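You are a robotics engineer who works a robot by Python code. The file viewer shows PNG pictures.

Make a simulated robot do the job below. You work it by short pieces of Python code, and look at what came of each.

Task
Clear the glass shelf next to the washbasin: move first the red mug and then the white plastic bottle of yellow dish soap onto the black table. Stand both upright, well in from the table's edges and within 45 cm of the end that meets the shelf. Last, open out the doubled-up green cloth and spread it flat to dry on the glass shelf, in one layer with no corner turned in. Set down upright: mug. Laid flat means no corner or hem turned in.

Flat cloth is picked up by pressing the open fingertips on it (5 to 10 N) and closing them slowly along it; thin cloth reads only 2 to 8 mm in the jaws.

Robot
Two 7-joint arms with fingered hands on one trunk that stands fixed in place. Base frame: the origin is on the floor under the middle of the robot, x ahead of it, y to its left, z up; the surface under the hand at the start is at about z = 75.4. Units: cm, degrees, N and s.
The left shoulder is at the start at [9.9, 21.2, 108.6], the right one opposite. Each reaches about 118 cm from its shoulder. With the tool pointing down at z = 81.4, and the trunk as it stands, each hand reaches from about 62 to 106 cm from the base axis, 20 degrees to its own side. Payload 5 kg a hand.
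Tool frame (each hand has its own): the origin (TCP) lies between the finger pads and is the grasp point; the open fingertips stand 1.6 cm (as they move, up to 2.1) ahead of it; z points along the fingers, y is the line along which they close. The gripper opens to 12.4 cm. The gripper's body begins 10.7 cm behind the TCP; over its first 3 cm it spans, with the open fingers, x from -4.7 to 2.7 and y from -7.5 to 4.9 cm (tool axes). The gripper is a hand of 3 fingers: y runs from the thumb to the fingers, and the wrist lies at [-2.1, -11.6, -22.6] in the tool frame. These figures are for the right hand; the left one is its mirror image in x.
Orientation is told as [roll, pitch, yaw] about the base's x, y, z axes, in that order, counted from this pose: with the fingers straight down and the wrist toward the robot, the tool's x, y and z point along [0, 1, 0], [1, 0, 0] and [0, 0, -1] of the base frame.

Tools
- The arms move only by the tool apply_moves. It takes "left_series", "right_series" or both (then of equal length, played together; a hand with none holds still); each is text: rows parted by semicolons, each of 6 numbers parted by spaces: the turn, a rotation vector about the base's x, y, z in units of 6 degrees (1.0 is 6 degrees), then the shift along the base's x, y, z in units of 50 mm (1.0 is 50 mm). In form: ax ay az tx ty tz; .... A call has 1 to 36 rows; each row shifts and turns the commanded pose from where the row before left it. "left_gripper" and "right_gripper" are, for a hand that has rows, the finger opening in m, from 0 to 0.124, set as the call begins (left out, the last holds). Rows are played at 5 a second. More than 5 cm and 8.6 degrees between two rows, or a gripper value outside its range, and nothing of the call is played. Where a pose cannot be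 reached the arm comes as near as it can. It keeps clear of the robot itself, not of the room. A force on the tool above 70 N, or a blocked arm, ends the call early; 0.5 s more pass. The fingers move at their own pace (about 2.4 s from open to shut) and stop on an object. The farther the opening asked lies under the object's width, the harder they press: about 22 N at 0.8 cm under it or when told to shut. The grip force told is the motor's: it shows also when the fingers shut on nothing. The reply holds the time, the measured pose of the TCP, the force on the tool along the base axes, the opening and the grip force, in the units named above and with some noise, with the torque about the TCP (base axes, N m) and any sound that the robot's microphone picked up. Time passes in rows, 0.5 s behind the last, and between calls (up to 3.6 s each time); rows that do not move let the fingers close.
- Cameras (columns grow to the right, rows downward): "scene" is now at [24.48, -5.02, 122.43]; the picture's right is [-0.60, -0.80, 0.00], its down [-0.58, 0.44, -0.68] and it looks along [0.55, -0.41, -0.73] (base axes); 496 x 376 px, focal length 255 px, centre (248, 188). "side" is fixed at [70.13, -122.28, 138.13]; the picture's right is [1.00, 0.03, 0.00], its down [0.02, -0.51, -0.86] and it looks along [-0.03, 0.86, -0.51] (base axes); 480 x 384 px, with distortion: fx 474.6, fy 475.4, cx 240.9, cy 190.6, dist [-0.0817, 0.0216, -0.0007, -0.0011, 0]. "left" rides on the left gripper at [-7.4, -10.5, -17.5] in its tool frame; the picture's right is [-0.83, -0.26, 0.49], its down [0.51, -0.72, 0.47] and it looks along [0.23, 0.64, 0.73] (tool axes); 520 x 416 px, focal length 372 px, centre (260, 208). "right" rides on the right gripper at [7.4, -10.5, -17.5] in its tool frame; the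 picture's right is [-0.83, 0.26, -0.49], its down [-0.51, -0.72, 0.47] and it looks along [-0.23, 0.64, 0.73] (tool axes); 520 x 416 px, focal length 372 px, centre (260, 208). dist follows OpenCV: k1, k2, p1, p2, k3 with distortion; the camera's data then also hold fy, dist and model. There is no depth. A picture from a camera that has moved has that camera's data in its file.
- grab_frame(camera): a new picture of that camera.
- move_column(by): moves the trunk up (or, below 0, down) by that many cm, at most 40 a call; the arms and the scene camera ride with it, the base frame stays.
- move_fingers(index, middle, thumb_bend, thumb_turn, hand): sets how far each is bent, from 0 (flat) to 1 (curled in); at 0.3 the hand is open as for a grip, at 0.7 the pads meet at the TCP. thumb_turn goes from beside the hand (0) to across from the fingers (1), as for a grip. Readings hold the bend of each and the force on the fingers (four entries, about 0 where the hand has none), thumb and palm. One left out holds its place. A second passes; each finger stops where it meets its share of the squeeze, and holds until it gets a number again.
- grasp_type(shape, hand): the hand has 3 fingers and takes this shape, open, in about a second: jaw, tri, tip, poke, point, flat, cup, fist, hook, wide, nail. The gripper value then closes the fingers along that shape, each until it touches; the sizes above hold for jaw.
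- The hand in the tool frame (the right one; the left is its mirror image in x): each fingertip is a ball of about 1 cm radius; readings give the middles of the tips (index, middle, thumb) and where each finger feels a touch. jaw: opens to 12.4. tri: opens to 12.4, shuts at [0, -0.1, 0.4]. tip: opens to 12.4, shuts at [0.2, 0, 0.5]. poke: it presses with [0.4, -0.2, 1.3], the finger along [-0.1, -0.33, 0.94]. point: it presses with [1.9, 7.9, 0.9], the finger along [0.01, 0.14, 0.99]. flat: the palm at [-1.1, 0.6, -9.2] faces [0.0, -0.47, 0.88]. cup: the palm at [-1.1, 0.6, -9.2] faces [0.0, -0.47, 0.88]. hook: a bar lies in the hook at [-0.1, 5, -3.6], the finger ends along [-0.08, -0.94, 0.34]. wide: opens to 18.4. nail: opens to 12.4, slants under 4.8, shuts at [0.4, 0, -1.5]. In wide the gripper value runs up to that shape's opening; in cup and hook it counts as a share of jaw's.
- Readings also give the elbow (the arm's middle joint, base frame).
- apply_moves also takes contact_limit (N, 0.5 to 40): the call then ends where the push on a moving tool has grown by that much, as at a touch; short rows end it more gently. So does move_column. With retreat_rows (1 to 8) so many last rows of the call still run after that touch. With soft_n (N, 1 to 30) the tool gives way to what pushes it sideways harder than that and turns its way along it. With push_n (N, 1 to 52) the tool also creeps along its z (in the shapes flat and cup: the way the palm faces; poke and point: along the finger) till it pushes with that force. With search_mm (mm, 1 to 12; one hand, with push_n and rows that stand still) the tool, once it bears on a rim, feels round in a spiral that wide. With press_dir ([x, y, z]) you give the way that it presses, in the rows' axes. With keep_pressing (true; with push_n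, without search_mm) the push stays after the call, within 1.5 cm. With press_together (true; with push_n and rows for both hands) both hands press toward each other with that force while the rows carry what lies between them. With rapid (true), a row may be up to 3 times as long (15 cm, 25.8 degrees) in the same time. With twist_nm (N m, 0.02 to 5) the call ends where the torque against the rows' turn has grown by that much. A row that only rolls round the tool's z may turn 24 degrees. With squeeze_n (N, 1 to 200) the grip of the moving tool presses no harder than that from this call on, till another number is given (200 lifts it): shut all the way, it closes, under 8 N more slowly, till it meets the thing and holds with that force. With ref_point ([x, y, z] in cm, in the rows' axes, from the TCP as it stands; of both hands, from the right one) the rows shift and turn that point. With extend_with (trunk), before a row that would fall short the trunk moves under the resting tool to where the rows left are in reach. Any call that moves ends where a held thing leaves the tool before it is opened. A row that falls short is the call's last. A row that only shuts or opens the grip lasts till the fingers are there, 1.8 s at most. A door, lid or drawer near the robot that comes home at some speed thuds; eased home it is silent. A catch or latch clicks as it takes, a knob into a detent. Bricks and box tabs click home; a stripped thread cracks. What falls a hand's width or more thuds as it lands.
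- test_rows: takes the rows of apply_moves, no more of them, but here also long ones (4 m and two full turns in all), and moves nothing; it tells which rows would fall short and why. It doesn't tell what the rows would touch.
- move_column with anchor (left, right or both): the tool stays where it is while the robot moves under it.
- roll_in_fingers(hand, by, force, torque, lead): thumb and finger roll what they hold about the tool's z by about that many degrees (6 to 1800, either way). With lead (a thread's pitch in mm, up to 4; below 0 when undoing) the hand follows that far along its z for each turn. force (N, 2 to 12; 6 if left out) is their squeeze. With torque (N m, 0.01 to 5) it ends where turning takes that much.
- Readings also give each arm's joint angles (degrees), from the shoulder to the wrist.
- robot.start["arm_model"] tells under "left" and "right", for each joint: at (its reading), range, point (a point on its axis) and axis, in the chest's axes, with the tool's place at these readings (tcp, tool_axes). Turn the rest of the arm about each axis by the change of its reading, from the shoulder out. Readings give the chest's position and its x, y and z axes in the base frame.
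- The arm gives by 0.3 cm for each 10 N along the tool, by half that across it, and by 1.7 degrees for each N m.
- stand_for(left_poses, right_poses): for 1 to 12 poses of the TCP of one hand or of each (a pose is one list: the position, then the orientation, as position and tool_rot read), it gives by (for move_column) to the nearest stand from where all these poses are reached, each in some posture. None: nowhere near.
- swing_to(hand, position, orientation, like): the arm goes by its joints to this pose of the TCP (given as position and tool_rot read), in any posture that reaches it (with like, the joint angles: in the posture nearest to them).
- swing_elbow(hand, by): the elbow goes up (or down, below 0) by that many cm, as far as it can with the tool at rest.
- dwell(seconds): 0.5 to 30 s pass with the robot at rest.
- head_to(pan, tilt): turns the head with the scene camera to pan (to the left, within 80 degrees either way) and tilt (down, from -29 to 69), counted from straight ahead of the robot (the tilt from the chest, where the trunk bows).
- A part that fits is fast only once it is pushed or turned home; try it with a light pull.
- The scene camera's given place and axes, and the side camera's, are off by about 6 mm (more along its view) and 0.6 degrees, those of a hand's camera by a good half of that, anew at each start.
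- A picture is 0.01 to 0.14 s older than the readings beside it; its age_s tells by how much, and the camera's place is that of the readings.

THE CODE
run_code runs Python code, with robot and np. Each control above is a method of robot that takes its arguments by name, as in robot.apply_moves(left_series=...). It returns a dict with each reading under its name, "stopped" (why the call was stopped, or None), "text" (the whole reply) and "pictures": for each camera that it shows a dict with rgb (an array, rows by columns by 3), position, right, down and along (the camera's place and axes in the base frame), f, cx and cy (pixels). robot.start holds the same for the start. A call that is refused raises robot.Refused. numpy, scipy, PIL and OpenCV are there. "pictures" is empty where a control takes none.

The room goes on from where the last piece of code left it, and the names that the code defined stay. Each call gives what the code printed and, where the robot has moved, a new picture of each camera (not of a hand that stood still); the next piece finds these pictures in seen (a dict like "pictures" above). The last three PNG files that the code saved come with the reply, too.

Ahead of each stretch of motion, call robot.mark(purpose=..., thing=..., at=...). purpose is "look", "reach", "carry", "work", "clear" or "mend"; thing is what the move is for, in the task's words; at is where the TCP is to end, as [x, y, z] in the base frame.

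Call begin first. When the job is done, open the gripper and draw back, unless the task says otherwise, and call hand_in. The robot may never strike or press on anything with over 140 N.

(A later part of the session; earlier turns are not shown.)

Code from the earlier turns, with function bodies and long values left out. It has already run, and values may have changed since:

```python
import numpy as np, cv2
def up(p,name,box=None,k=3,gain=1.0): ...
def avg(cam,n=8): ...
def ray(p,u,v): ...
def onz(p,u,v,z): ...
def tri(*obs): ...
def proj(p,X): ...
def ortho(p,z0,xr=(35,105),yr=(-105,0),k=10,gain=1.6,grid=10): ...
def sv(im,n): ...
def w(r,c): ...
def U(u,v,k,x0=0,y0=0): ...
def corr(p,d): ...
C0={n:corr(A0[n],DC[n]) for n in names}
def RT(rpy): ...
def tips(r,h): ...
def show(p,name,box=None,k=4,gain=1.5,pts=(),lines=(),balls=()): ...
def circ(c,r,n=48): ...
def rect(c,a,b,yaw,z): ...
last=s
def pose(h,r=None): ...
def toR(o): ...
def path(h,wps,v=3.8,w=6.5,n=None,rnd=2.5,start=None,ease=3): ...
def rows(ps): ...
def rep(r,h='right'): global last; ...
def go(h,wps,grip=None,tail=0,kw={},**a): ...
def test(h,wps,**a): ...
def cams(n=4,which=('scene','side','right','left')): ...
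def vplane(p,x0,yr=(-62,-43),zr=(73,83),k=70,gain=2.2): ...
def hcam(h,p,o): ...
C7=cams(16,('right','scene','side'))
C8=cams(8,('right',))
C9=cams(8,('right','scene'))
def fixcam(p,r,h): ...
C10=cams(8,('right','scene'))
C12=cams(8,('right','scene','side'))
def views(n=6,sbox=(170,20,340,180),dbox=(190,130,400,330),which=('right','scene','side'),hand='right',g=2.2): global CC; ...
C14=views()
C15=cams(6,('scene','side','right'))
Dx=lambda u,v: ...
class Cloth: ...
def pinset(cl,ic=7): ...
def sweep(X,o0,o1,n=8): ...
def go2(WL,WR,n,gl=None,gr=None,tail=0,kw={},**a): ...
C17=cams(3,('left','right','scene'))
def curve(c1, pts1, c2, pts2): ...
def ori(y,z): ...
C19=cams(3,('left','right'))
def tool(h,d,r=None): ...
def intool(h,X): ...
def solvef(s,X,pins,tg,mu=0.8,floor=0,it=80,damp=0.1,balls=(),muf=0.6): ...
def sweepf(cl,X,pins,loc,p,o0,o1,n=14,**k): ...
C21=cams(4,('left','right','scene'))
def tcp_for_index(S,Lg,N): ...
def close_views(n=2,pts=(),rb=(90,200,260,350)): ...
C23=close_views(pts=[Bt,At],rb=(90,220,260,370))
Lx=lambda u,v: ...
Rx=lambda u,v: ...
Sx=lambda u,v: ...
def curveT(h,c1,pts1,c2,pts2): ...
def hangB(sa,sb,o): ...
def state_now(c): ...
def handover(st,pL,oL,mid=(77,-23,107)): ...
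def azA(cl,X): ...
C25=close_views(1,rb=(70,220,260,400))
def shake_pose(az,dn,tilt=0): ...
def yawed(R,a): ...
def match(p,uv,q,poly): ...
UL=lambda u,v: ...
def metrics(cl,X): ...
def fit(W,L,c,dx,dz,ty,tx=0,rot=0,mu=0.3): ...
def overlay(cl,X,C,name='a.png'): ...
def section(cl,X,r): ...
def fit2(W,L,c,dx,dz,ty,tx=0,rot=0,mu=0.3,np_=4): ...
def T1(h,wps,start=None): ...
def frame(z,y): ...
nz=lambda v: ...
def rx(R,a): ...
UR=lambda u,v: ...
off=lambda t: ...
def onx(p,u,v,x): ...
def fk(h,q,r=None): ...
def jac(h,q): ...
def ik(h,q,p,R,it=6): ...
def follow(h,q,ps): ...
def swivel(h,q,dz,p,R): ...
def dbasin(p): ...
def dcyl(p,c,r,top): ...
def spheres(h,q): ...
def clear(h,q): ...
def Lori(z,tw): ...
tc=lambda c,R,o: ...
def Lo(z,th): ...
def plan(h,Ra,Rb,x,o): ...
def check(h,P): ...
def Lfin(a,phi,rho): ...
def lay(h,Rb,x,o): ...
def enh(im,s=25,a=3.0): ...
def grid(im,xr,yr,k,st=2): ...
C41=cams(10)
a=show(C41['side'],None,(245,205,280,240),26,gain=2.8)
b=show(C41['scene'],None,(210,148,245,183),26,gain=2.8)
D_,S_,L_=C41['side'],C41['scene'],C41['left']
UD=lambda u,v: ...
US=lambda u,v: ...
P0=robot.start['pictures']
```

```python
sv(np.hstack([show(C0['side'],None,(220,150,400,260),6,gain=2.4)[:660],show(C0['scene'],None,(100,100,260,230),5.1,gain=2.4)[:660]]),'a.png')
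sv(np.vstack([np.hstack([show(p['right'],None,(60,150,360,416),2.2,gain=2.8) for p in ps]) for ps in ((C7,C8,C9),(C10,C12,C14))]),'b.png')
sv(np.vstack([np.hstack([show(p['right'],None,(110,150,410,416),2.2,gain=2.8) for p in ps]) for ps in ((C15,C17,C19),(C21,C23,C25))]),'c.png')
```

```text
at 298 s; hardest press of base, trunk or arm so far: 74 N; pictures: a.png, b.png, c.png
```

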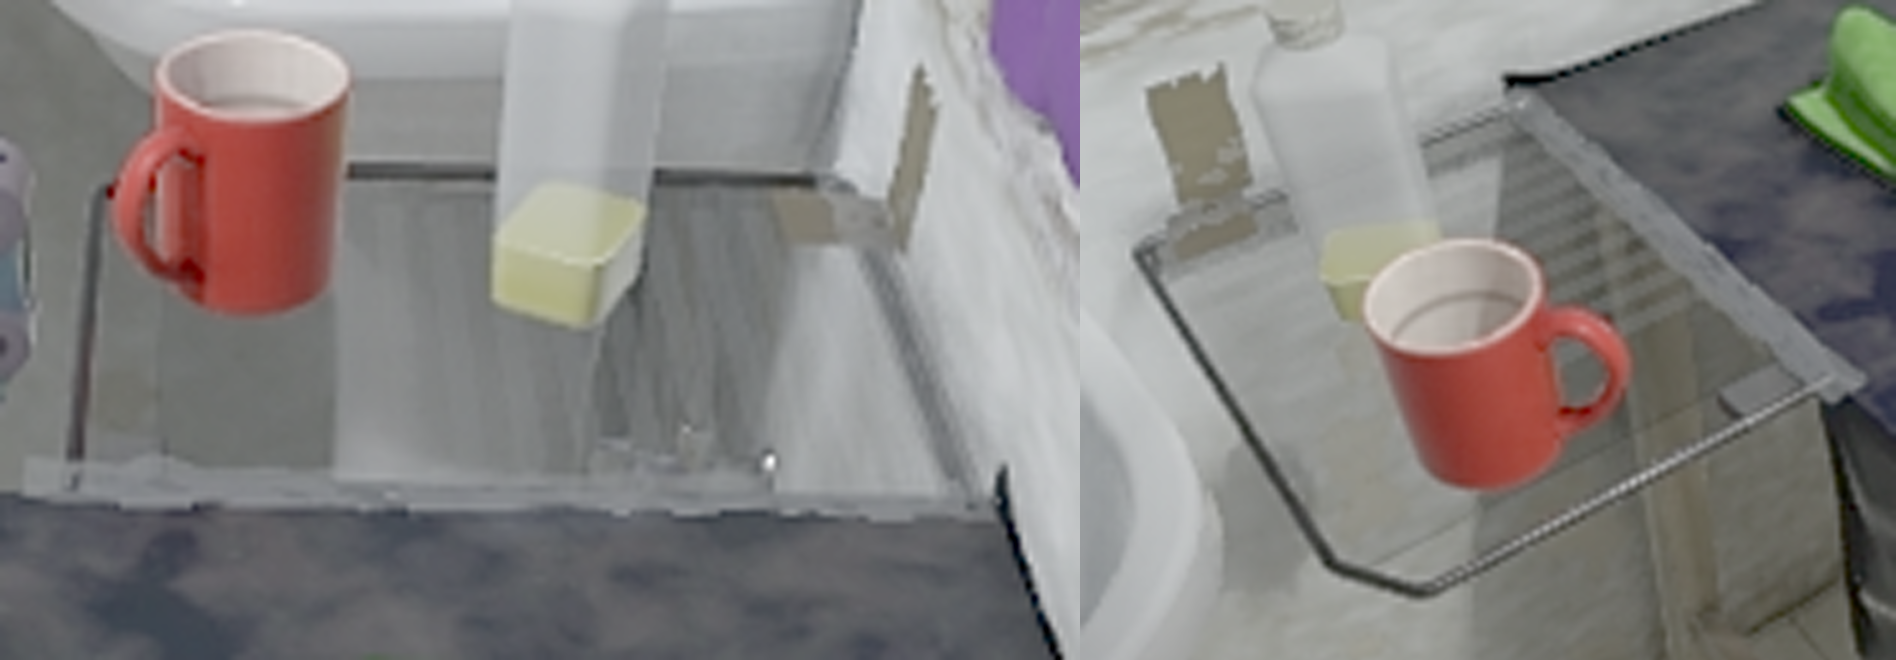

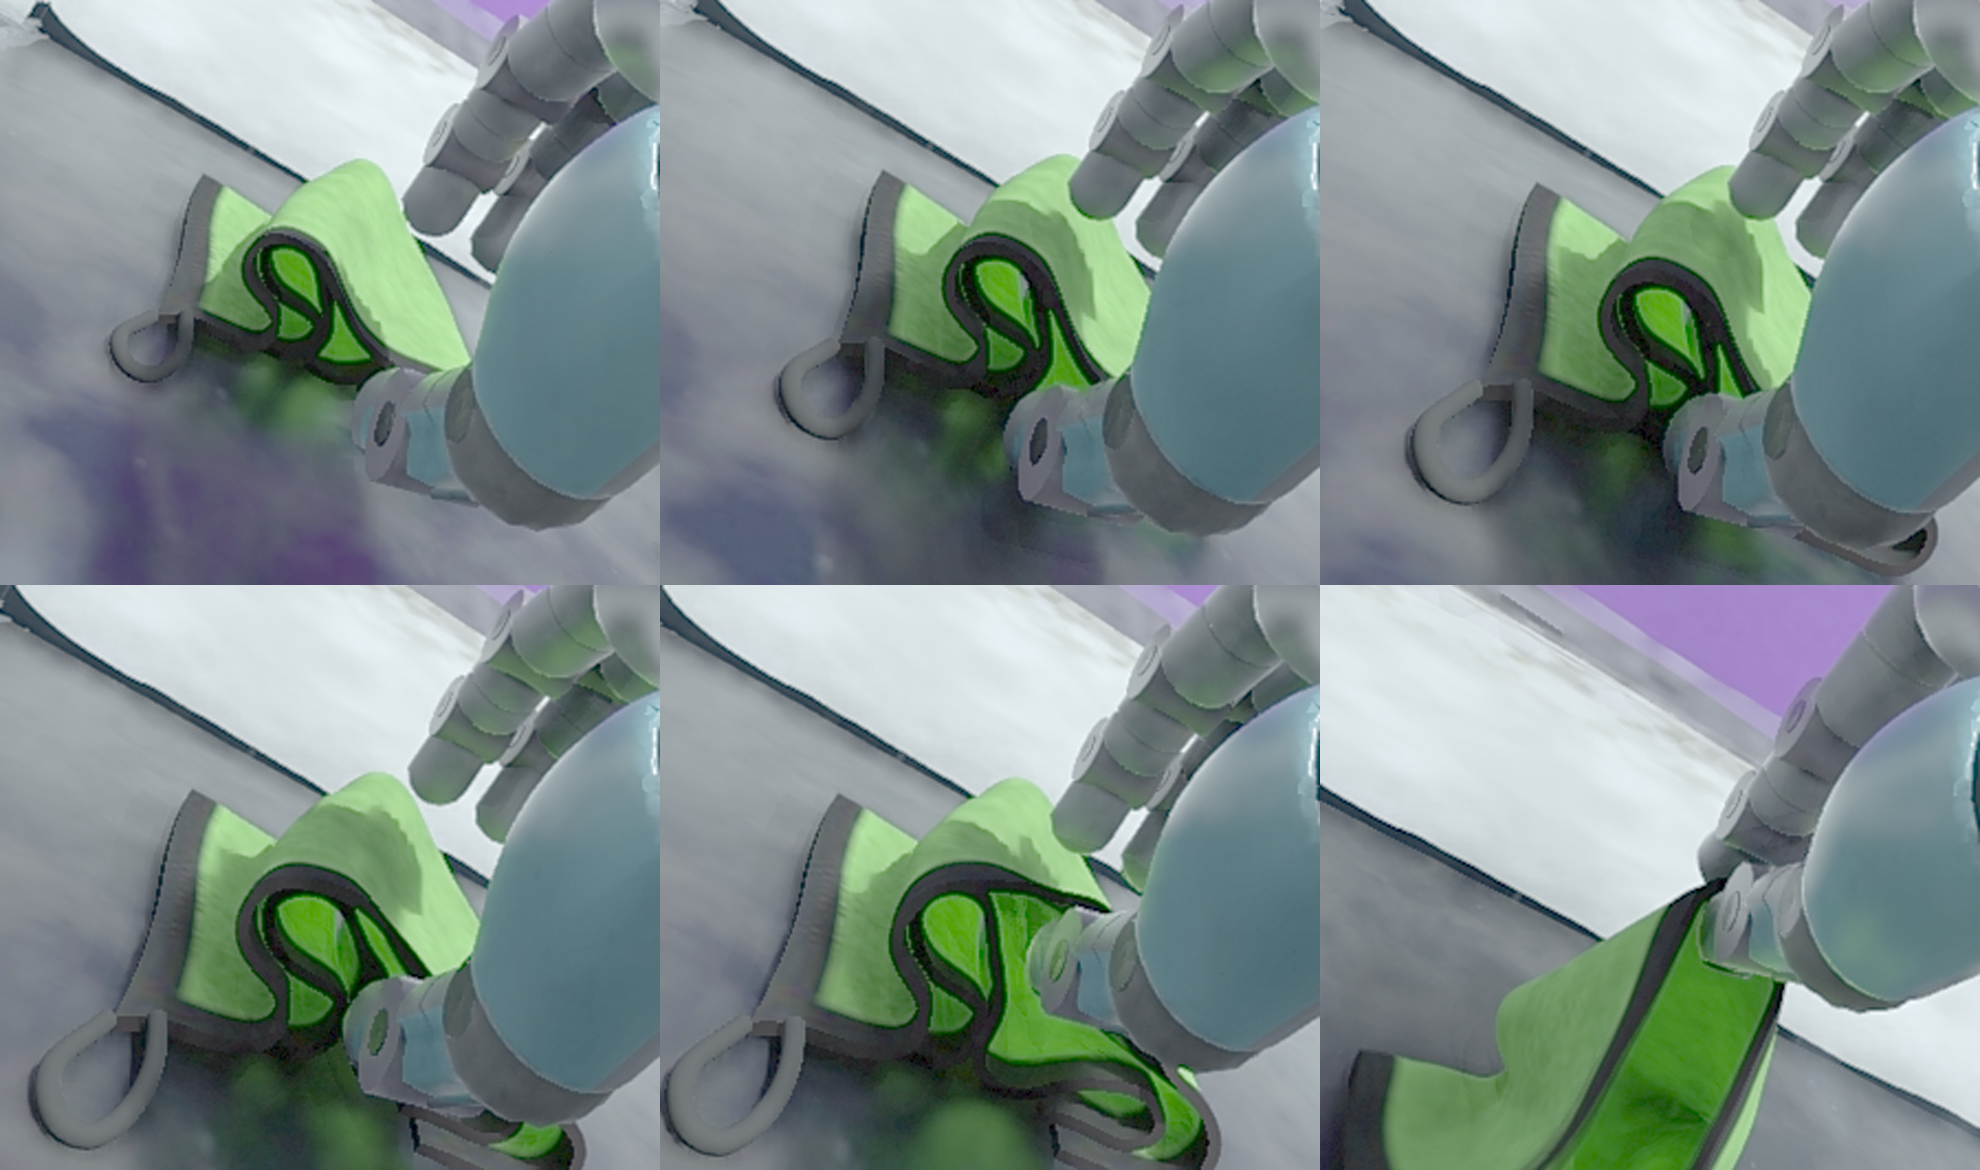

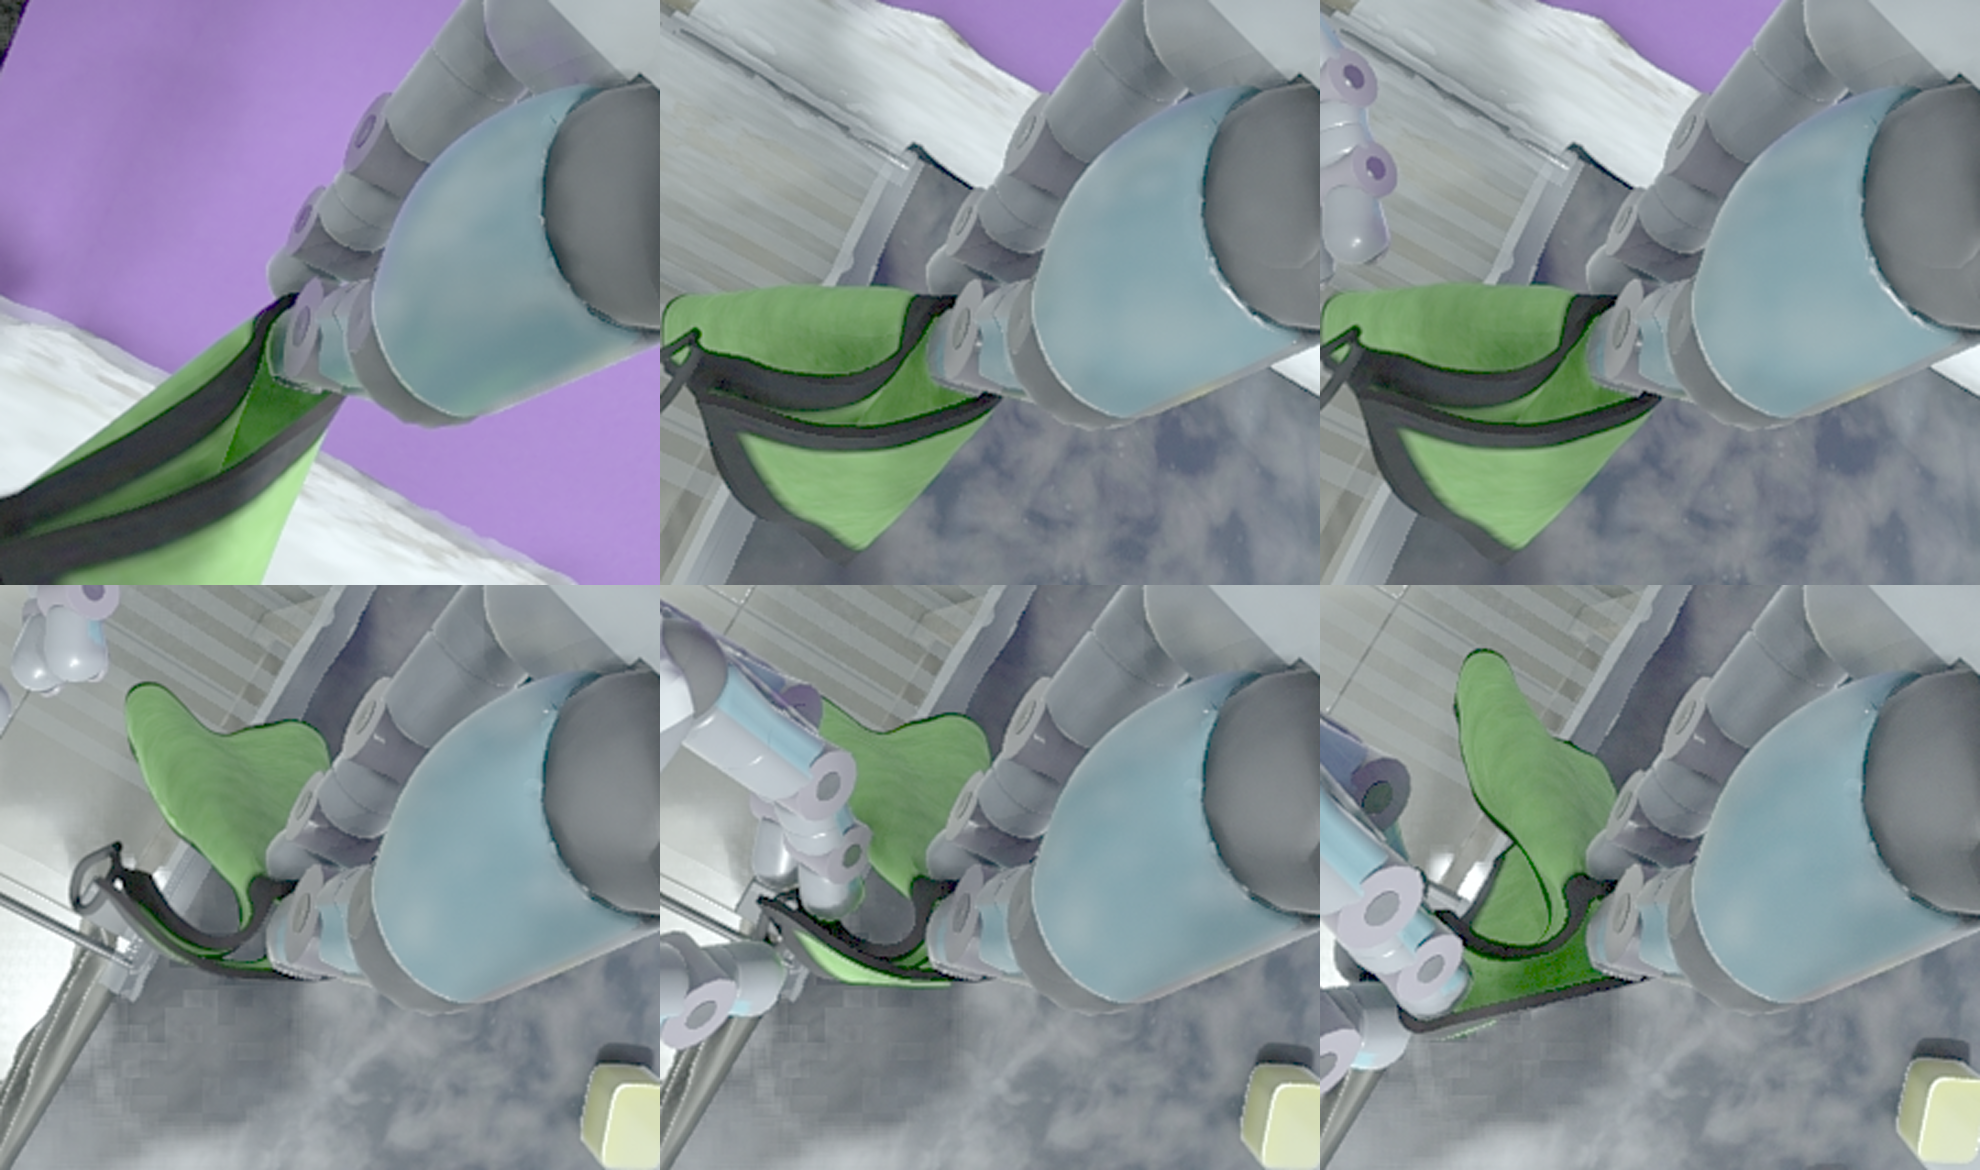

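```python
print('loop len at start',[onz(C10['right'],*U(u,v-585,2.2,60,150),75.7).round(1) for u,v in((135,1018),(62,1135))])
Ls=Lo((0.385,0.27,-0.88),(-0.55,0.79,0.26));iL=np.array(last['left_fingertips'][0]);print(iL)
pL,RL=pose('left');pR,RR=pose('right')
WL=[(tc((71.8,-30.6,80.3),Ls,iL),Ls)];WR=[(pR+[-2,-5,8],None),((87,-41,99),None)]
PL=path('left',WL,n=15);PR=path('right',WR,n=15)
check('left',PL);check('right',PR)
r=robot.test_rows(left_series=rows(PL),right_series=rows(PR));print(r['text'][:60])
if r['text'].startswith('every'):
    robot.mark(purpose='reach',thing='green cloth',at=WL[0][0].round(1).tolist())
    r=robot.apply_moves(left_series=rows(PL),right_series=rows(PR));rep(r,'left');rep(r,'right')
    C42=cams(8,('left','side','scene'));tp=tips(last,'left');print(tp.round(2))
    sv(show(C42['left'],None,(230,210,410,380),7,gain=3.6,balls=tp),'a.png')
    sv(show(C42['side'],None,(235,165,375,240),12,gain=2.6),'b.png')
```

```text
loop len at start [array([ 73.2, -47.5,  75.7]), array([ 69.3, -47. ,  75.7])]
[-0.83  2.19  0.54]
left [ 8.7 12.6 28.6 31.3 29.8 42.5 12.2] [[57.0, 31.0, 106.0], [57.0, 29.0, 107.0], [58.0, 24.0, 107.0], [58.0, 21.0, 107.0]] [ 125.    4. -105.   97.   16.  -99.   31.] [125.  16. -95. 126.  47. -70.  58.]
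right [54.4 10.   5.7 17.9 15.5 27.9 15. ] [[50.0, -47.0, 101.0], [47.0, -51.0, 104.0], [41.0, -57.0, 106.0], [38.0, -60.0, 107.0]] [114.  36. -73.  77.  92. -77. -79.] [120.  58. -64.  82. 108. -58. -61.]
every row is in reach
left fingertips at the last pose, as n
t 301.4 stopped None {'position': [71.13, -28.5, 81.09], 'tool_rot': [28.1, 3.6, -61.7], 'force': [-0.6, -0.2, -0.4], 'torque': [0.01, -0.01, 0.01], 'grip_width': 2.44, 'finger_force': 0.0, 'finger forces': [0.0, 0.0, 0.0, 0.0, 0.1, 0.1], 'joint angles': [124.6, 3.5, -95.3, 97.1, 47.0, -70.2, 30.9], 'elbow': [57.85, 20.47, 106.92]}
t 301.4 stopped None {'position': [86.86, -41.0, 99.1], 'tool_rot': [-25.0, 2.8, 88.2], 'force': [0.5, -0.9, 0.8], 'torque': [-0.03, 0.02, 0.01], 'grip_width': 2.46, 'finger_force': 0.0, 'finger forces': [0.1, 0.1, 0.0, 0.0, 0.0, 0.0], 'joint angles': [119.4, 58.0, -63.4, 77.2, 107.5, -77.2, -78.7], 'elbow': [38.11, -60.01, 106.61]}
[[ 71.72 -30.6   80.09]
 [ 73.6  -29.64  81.24]
 [ 70.11 -26.39  80.95]]
at 301 s; hardest press of base, trunk or arm so far: 74 N; pictures: scene, right, left, side, a.png, b.png
```

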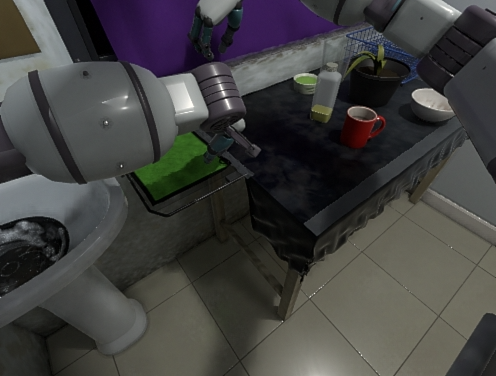

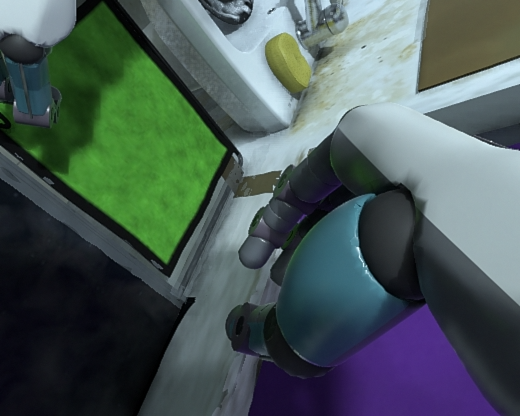

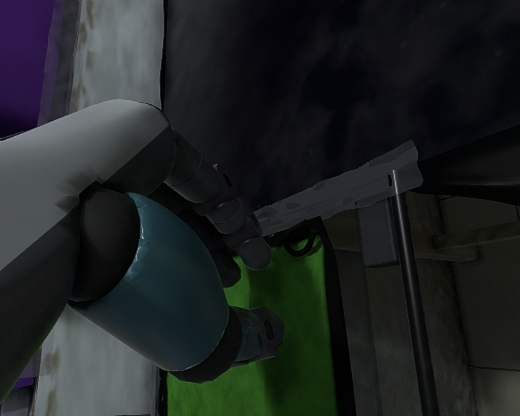

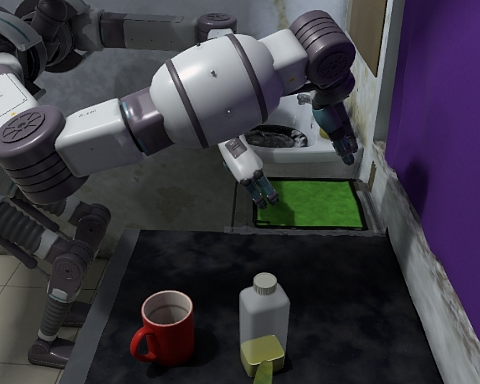

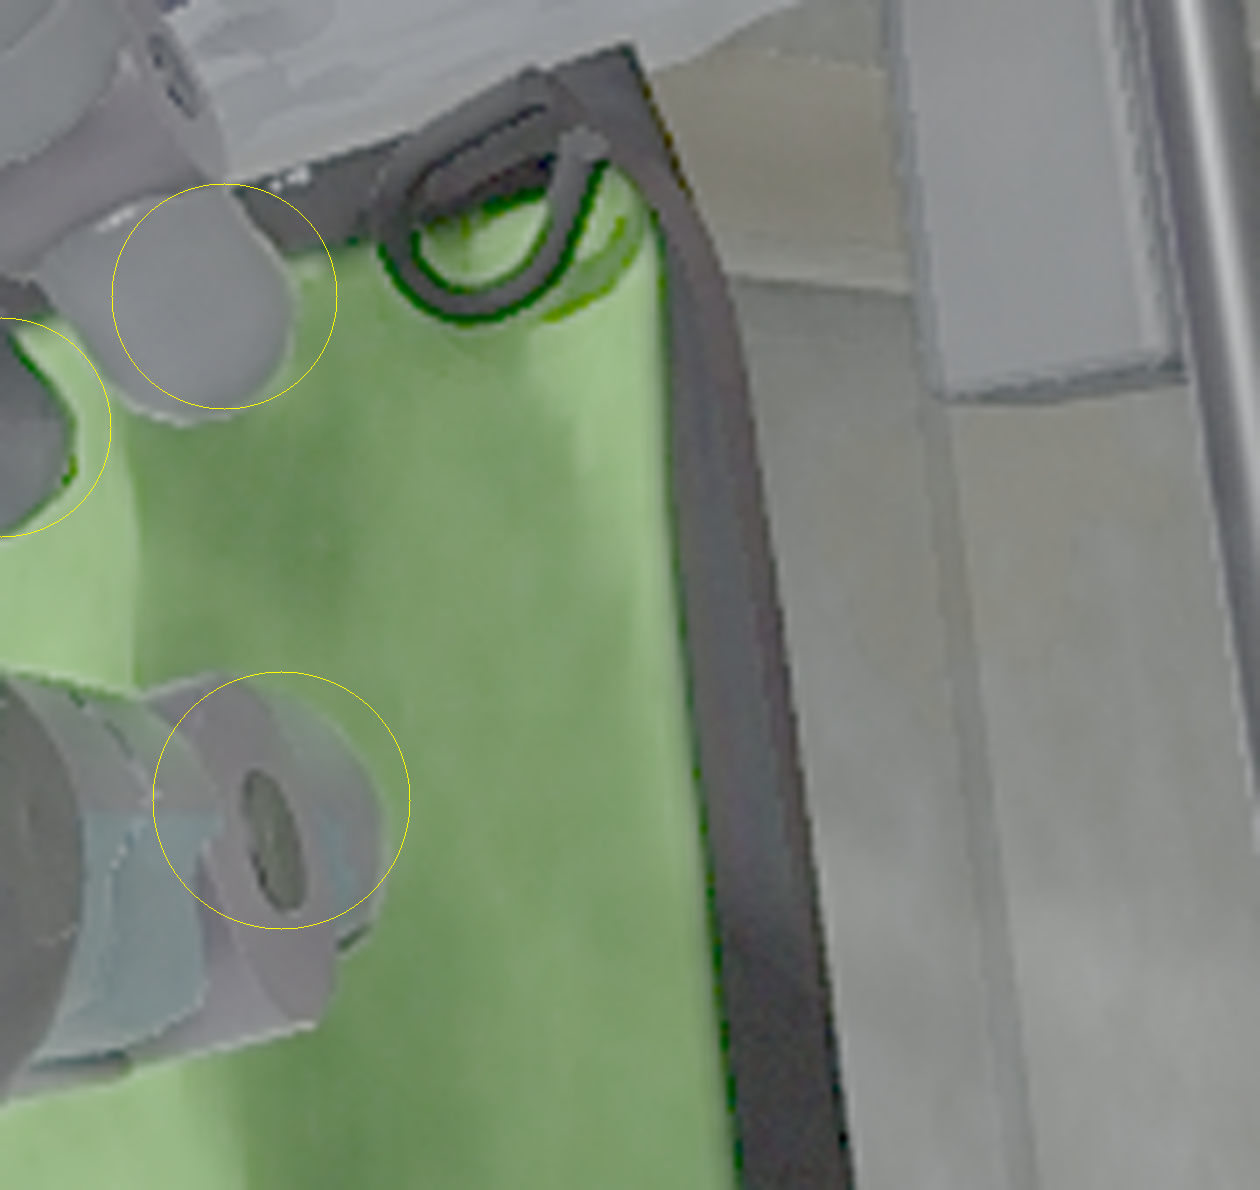

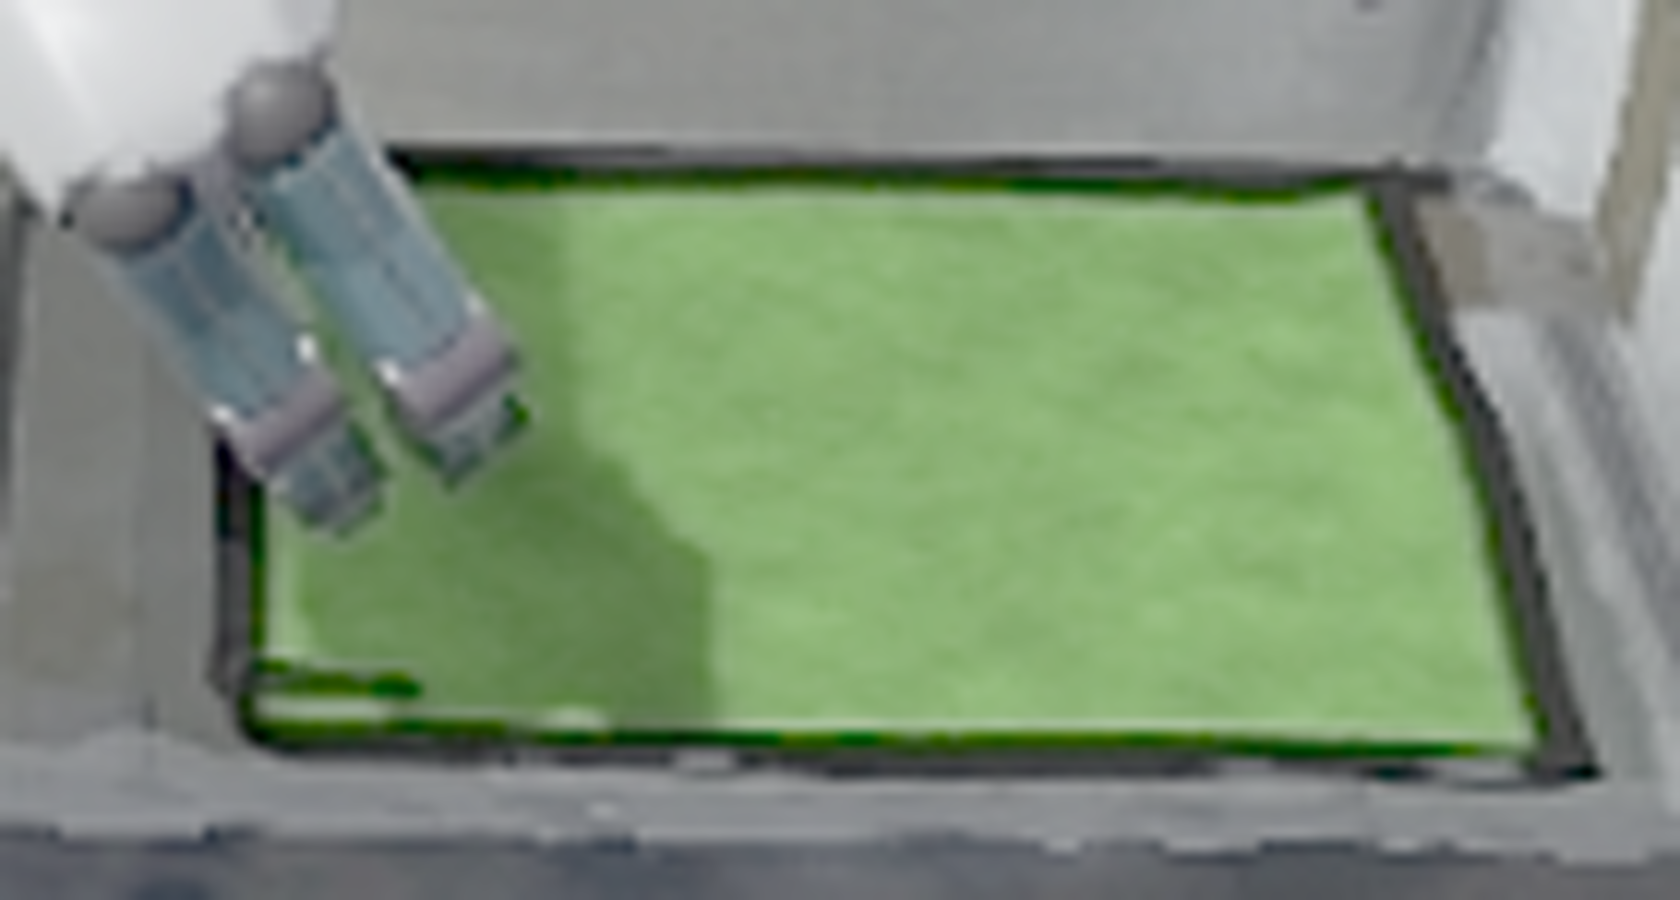

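```python
C43=cams(12,('left','side','right'));L_,D_,R_=C43['left'],C43['side'],C43['right']
a=show(L_,None,(270,205,345,280),12,gain=3.8);b=show(D_,None,(245,205,280,240),900/35,gain=2.8)
sv(np.hstack([a[:898],b[:898]]),'a.png');sv(show(R_,None,(0,85,60,145),14,gain=3),'b.png')
print(L_['position'],R_['position'])
```

```text
[ 53.46052332 -26.88264947  93.77807102] [ 72.59973567 -50.41708027 112.53396912]
at 301 s; hardest press of base, trunk or arm so far: 74 N; pictures: a.png, b.png
```

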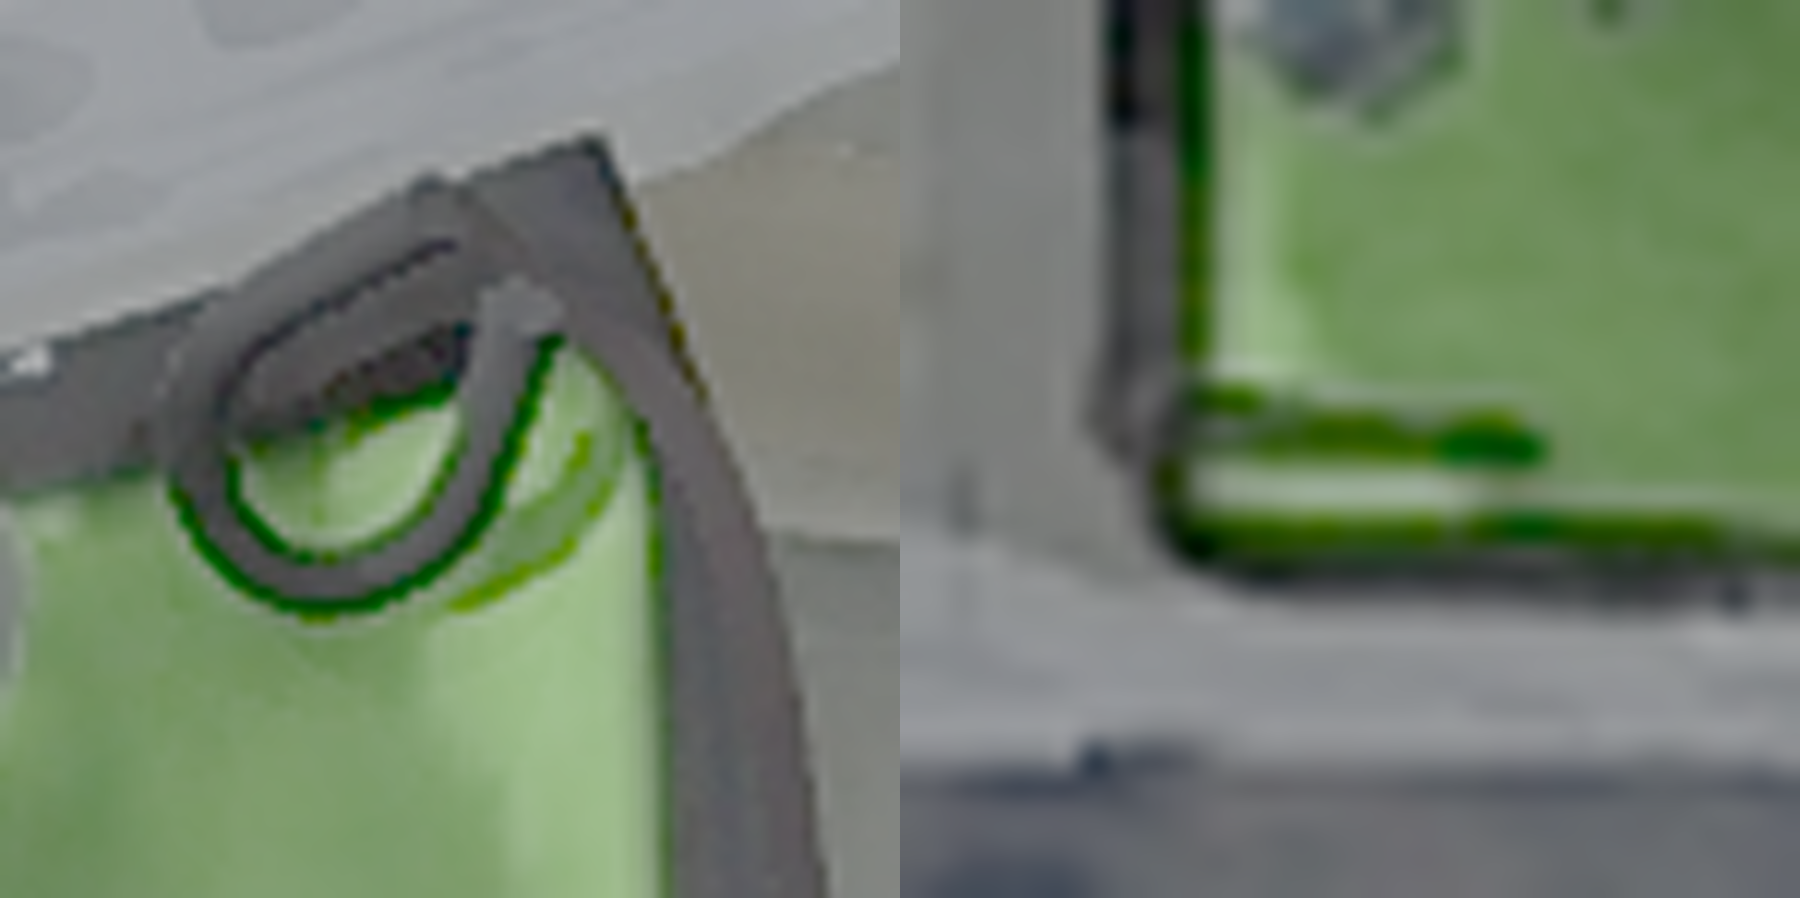

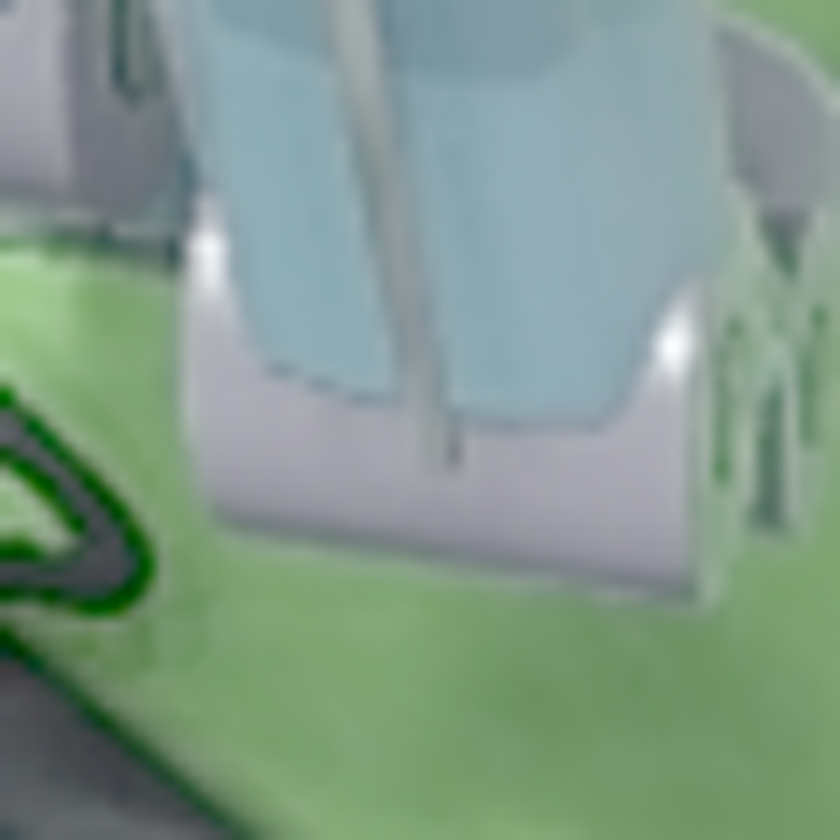

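```python
UL=lambda u,v:U(u,v,12,270,205);UD=lambda u,v:U(u-900,v,900/35,245,205);UR=lambda u,v:U(u,v,14,0,85)
ring=[UL(*q) for q in [(450,205),(350,250),(260,315),(205,390),(195,460),(230,540),(320,585),(410,550),(480,470),(505,380),(525,310)]]
print('tip',tri((L_,*UL(600,137)),(D_,*UD(1095,420)),(C41['scene'],*U(1445-910,368,26,210,148))))
print('far end',match(D_,UD(1525,450),L_,ring),match(R_,UR(120,570),L_,ring))
for q in [(60,590),(5,585),(70,480),(5,420)]: print(q,match(R_,UR(*q),L_,ring))
# plane seen edge-on from the side camera
o=D_['position'];n=nz(np.cross(ray(D_,*UD(1200,410))[1],ray(D_,*UD(1525,450))[1]));print(n)
for uv in ring:
    oo,d=ray(L_,*uv);print((oo+d*((o-oo)@n)/(d@n)).round(2))
for q in [(830,890),(760,540),(700,400),(0,350),(215,290)]: print(q,onz(L_,*UL(*q),75.85).round(2))
```

```text
tip (array([ 69.49, -32.47,  77.13]), [0.25, 0.04, 0.24])
far end (array([ 73.31, -31.98,  76.63]), 0.0, 3.36) (array([ 73.36, -31.63,  76.61]), 0.0, 4.2)
(60, 590) (array([ 73.22, -32.04,  76.68]), 0.0, 3.19)
(5, 585) (array([ 73.01, -32.25,  76.67]), 0.01, 2.61)
(70, 480) (array([ 72.81, -31.64,  77.12]), 0.0, 3.87)
(5, 420) (array([ 72.36, -31.78,  77.44]), 0.0, 3.28)
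[-0.09891971 -0.55556182 -0.82557008]
[ 70.33 -32.52  77.35]
[ 71.28 -32.49  77.22]
[ 72.31 -32.35  77.  ]
[ 73.15 -32.1   76.73]
[ 73.59 -31.78  76.46]
[ 73.68 -31.33  76.15]
[ 73.09 -30.97  75.98]
[ 72.14 -31.02  76.13]
[ 71.21 -31.3   76.43]
[ 70.64 -31.67  76.75]
[ 70.2  -31.95  76.98]
(830, 890) [ 69.48 -28.83  75.85]
(760, 540) [ 69.72 -30.7   75.85]
(700, 400) [ 70.06 -31.53  75.85]
(0, 350) [ 76.2  -33.02  75.85]
(215, 290) [ 74.01 -32.97  75.85]
at 301 s; hardest press of base, trunk or arm so far: 74 N; pictures: none, as the robot has not moved
```

```python
WL=[(tc((74.6,-31.7,79.4),Ls,iL),Ls),(tc((75.3,-32.0,77.5),Ls,iL),Ls)]
robot.mark(purpose='reach',thing='green cloth',at=tc((75.3,-32.0,76.9),Ls,iL).round(1).tolist())
go('left',WL,v=1.4,rnd=0.7,ease=2)
r=robot.apply_moves(left_series='; '.join(['0 0 0 0 0 -0.025']*9),contact_limit=2);rep(r,'left')
tp=tips(last,'left');print(tp.round(2),last['left_fingertips'])
C44=cams(4,('left','side'))
sv(show(C44['left'],None,(230,210,410,380),7,gain=3.6,balls=tp),'a.png')
sv(show(C44['side'],None,(240,195,300,240),22,gain=2.6,balls=tp),'b.png')
```

```text
t 302.8 stopped None {'position': [74.84, -29.84, 78.55], 'tool_rot': [28.1, 3.6, -61.7], 'force': [-0.7, -0.2, 0.0], 'torque': [0.0, -0.05, -0.02], 'grip_width': 2.44, 'finger_force': 0.1, 'finger forces': [0.0, 0.0, 0.1, 0.1, 0.0, 0.0], 'joint angles': [123.0, 1.4, -96.3, 89.9, 46.6, -66.2, 27.7], 'elbow': [57.93, 18.72, 105.32]}
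t 305.4 stopped stopped in row 9 (left hand): the force on the tool changed by as much as was asked; the commanded pose now lies on the row's line, as far along as the tool got {'position': [74.77, -29.92, 77.64], 'tool_rot': [28.1, 3.4, -61.8], 'force': [-0.4, 0.2, 0.4], 'torque': [0.0, 0.01, 0.0], 'grip_width': 2.44, 'finger_force': 0.0, 'finger forces': [0.1, 0.1, 0.0, 0.0, 0.0, 0.0], 'joint angles': [122.1, 1.4, -96.5, 89.8, 45.7, -65.9, 27.9], 'elbow': [57.58, 18.79, 104.64]}
[[ 75.34 -31.96  76.77]
 [ 77.24 -31.06  77.8 ]
 [ 73.76 -27.81  77.5 ]] [[-0.76, 2.12, 0.44], [1.58, 2.16, 0.52], [-0.04, -2.33, 0.3]]
at 305 s; hardest press of base, trunk or arm so far: 74 N; pictures: scene, left, side, a.png, b.png
```

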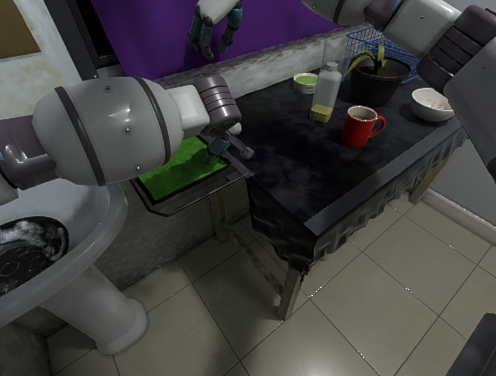

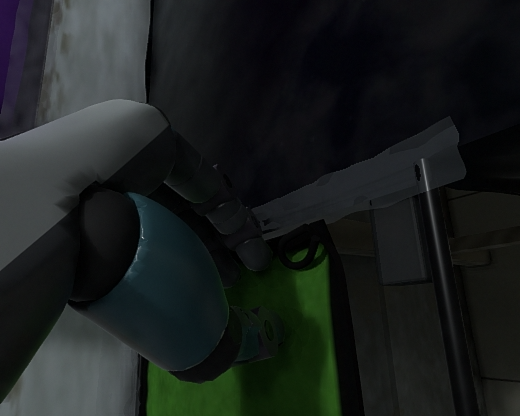

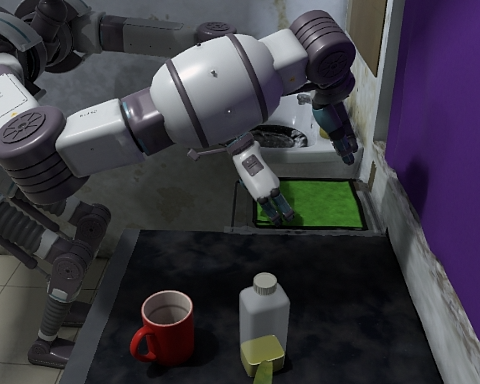

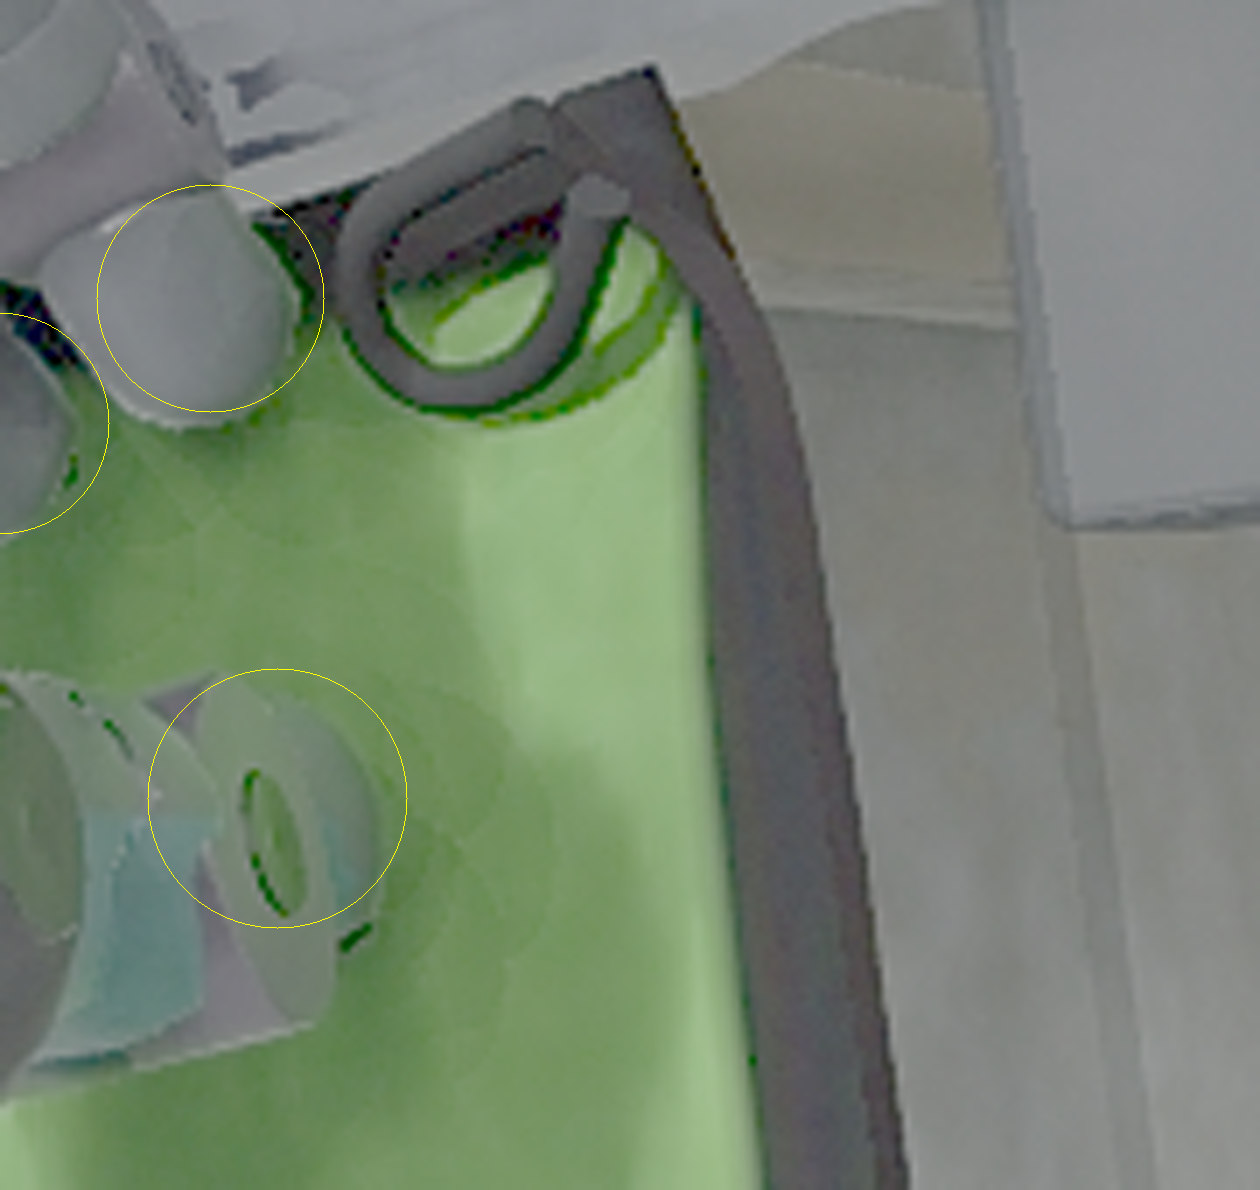

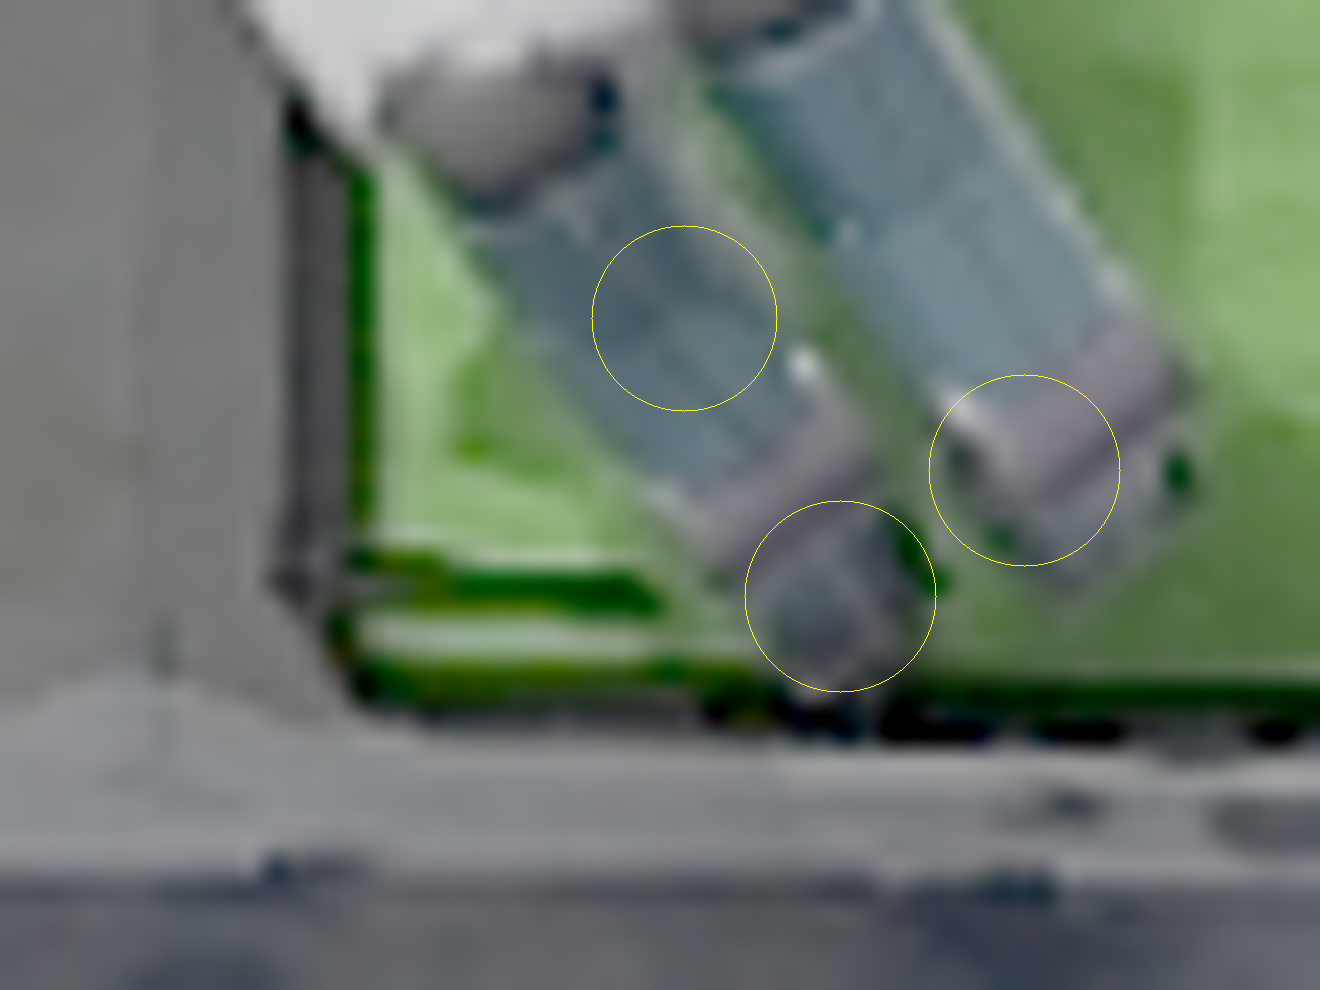

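```python
pL,RL=pose('left')
robot.mark(purpose='work',thing='green cloth',at=(pL+[-1.7,0,0.35]).round(1).tolist())
go('left',[(pL+[0,0,0.35],None),(pL+[-1.7,0,0.35],None)],v=0.45,rnd=0.1,ease=1)
tp=tips(last,'left');print(tp.round(2))
C45=cams(3,('left','side'))
sv(show(C45['left'],None,(230,210,410,380),7,gain=3.6,balls=tp),'a.png')
sv(show(C45['side'],None,(240,195,300,240),22,gain=2.6,balls=tp),'b.png')
```

```text
t 307.1 stopped None {'position': [73.01, -29.77, 77.81], 'tool_rot': [28.1, 3.4, -61.8], 'force': [-0.5, 0.0, 0.2], 'torque': [-0.01, 0.0, 0.04], 'grip_width': 2.4, 'finger_force': 0.0, 'finger forces': [0.0, 0.0, 0.0, 0.0, 0.0, 0.0], 'joint angles': [122.1, 1.7, -96.3, 92.3, 45.0, -67.7, 29.5], 'elbow': [57.66, 19.01, 104.48]}
[[ 73.51 -31.92  76.75]
 [ 75.48 -30.91  77.97]
 [ 72.   -27.66  77.67]]
at 309 s; hardest press of base, trunk or arm so far: 74 N; pictures: scene, left, side, a.png, b.png
```

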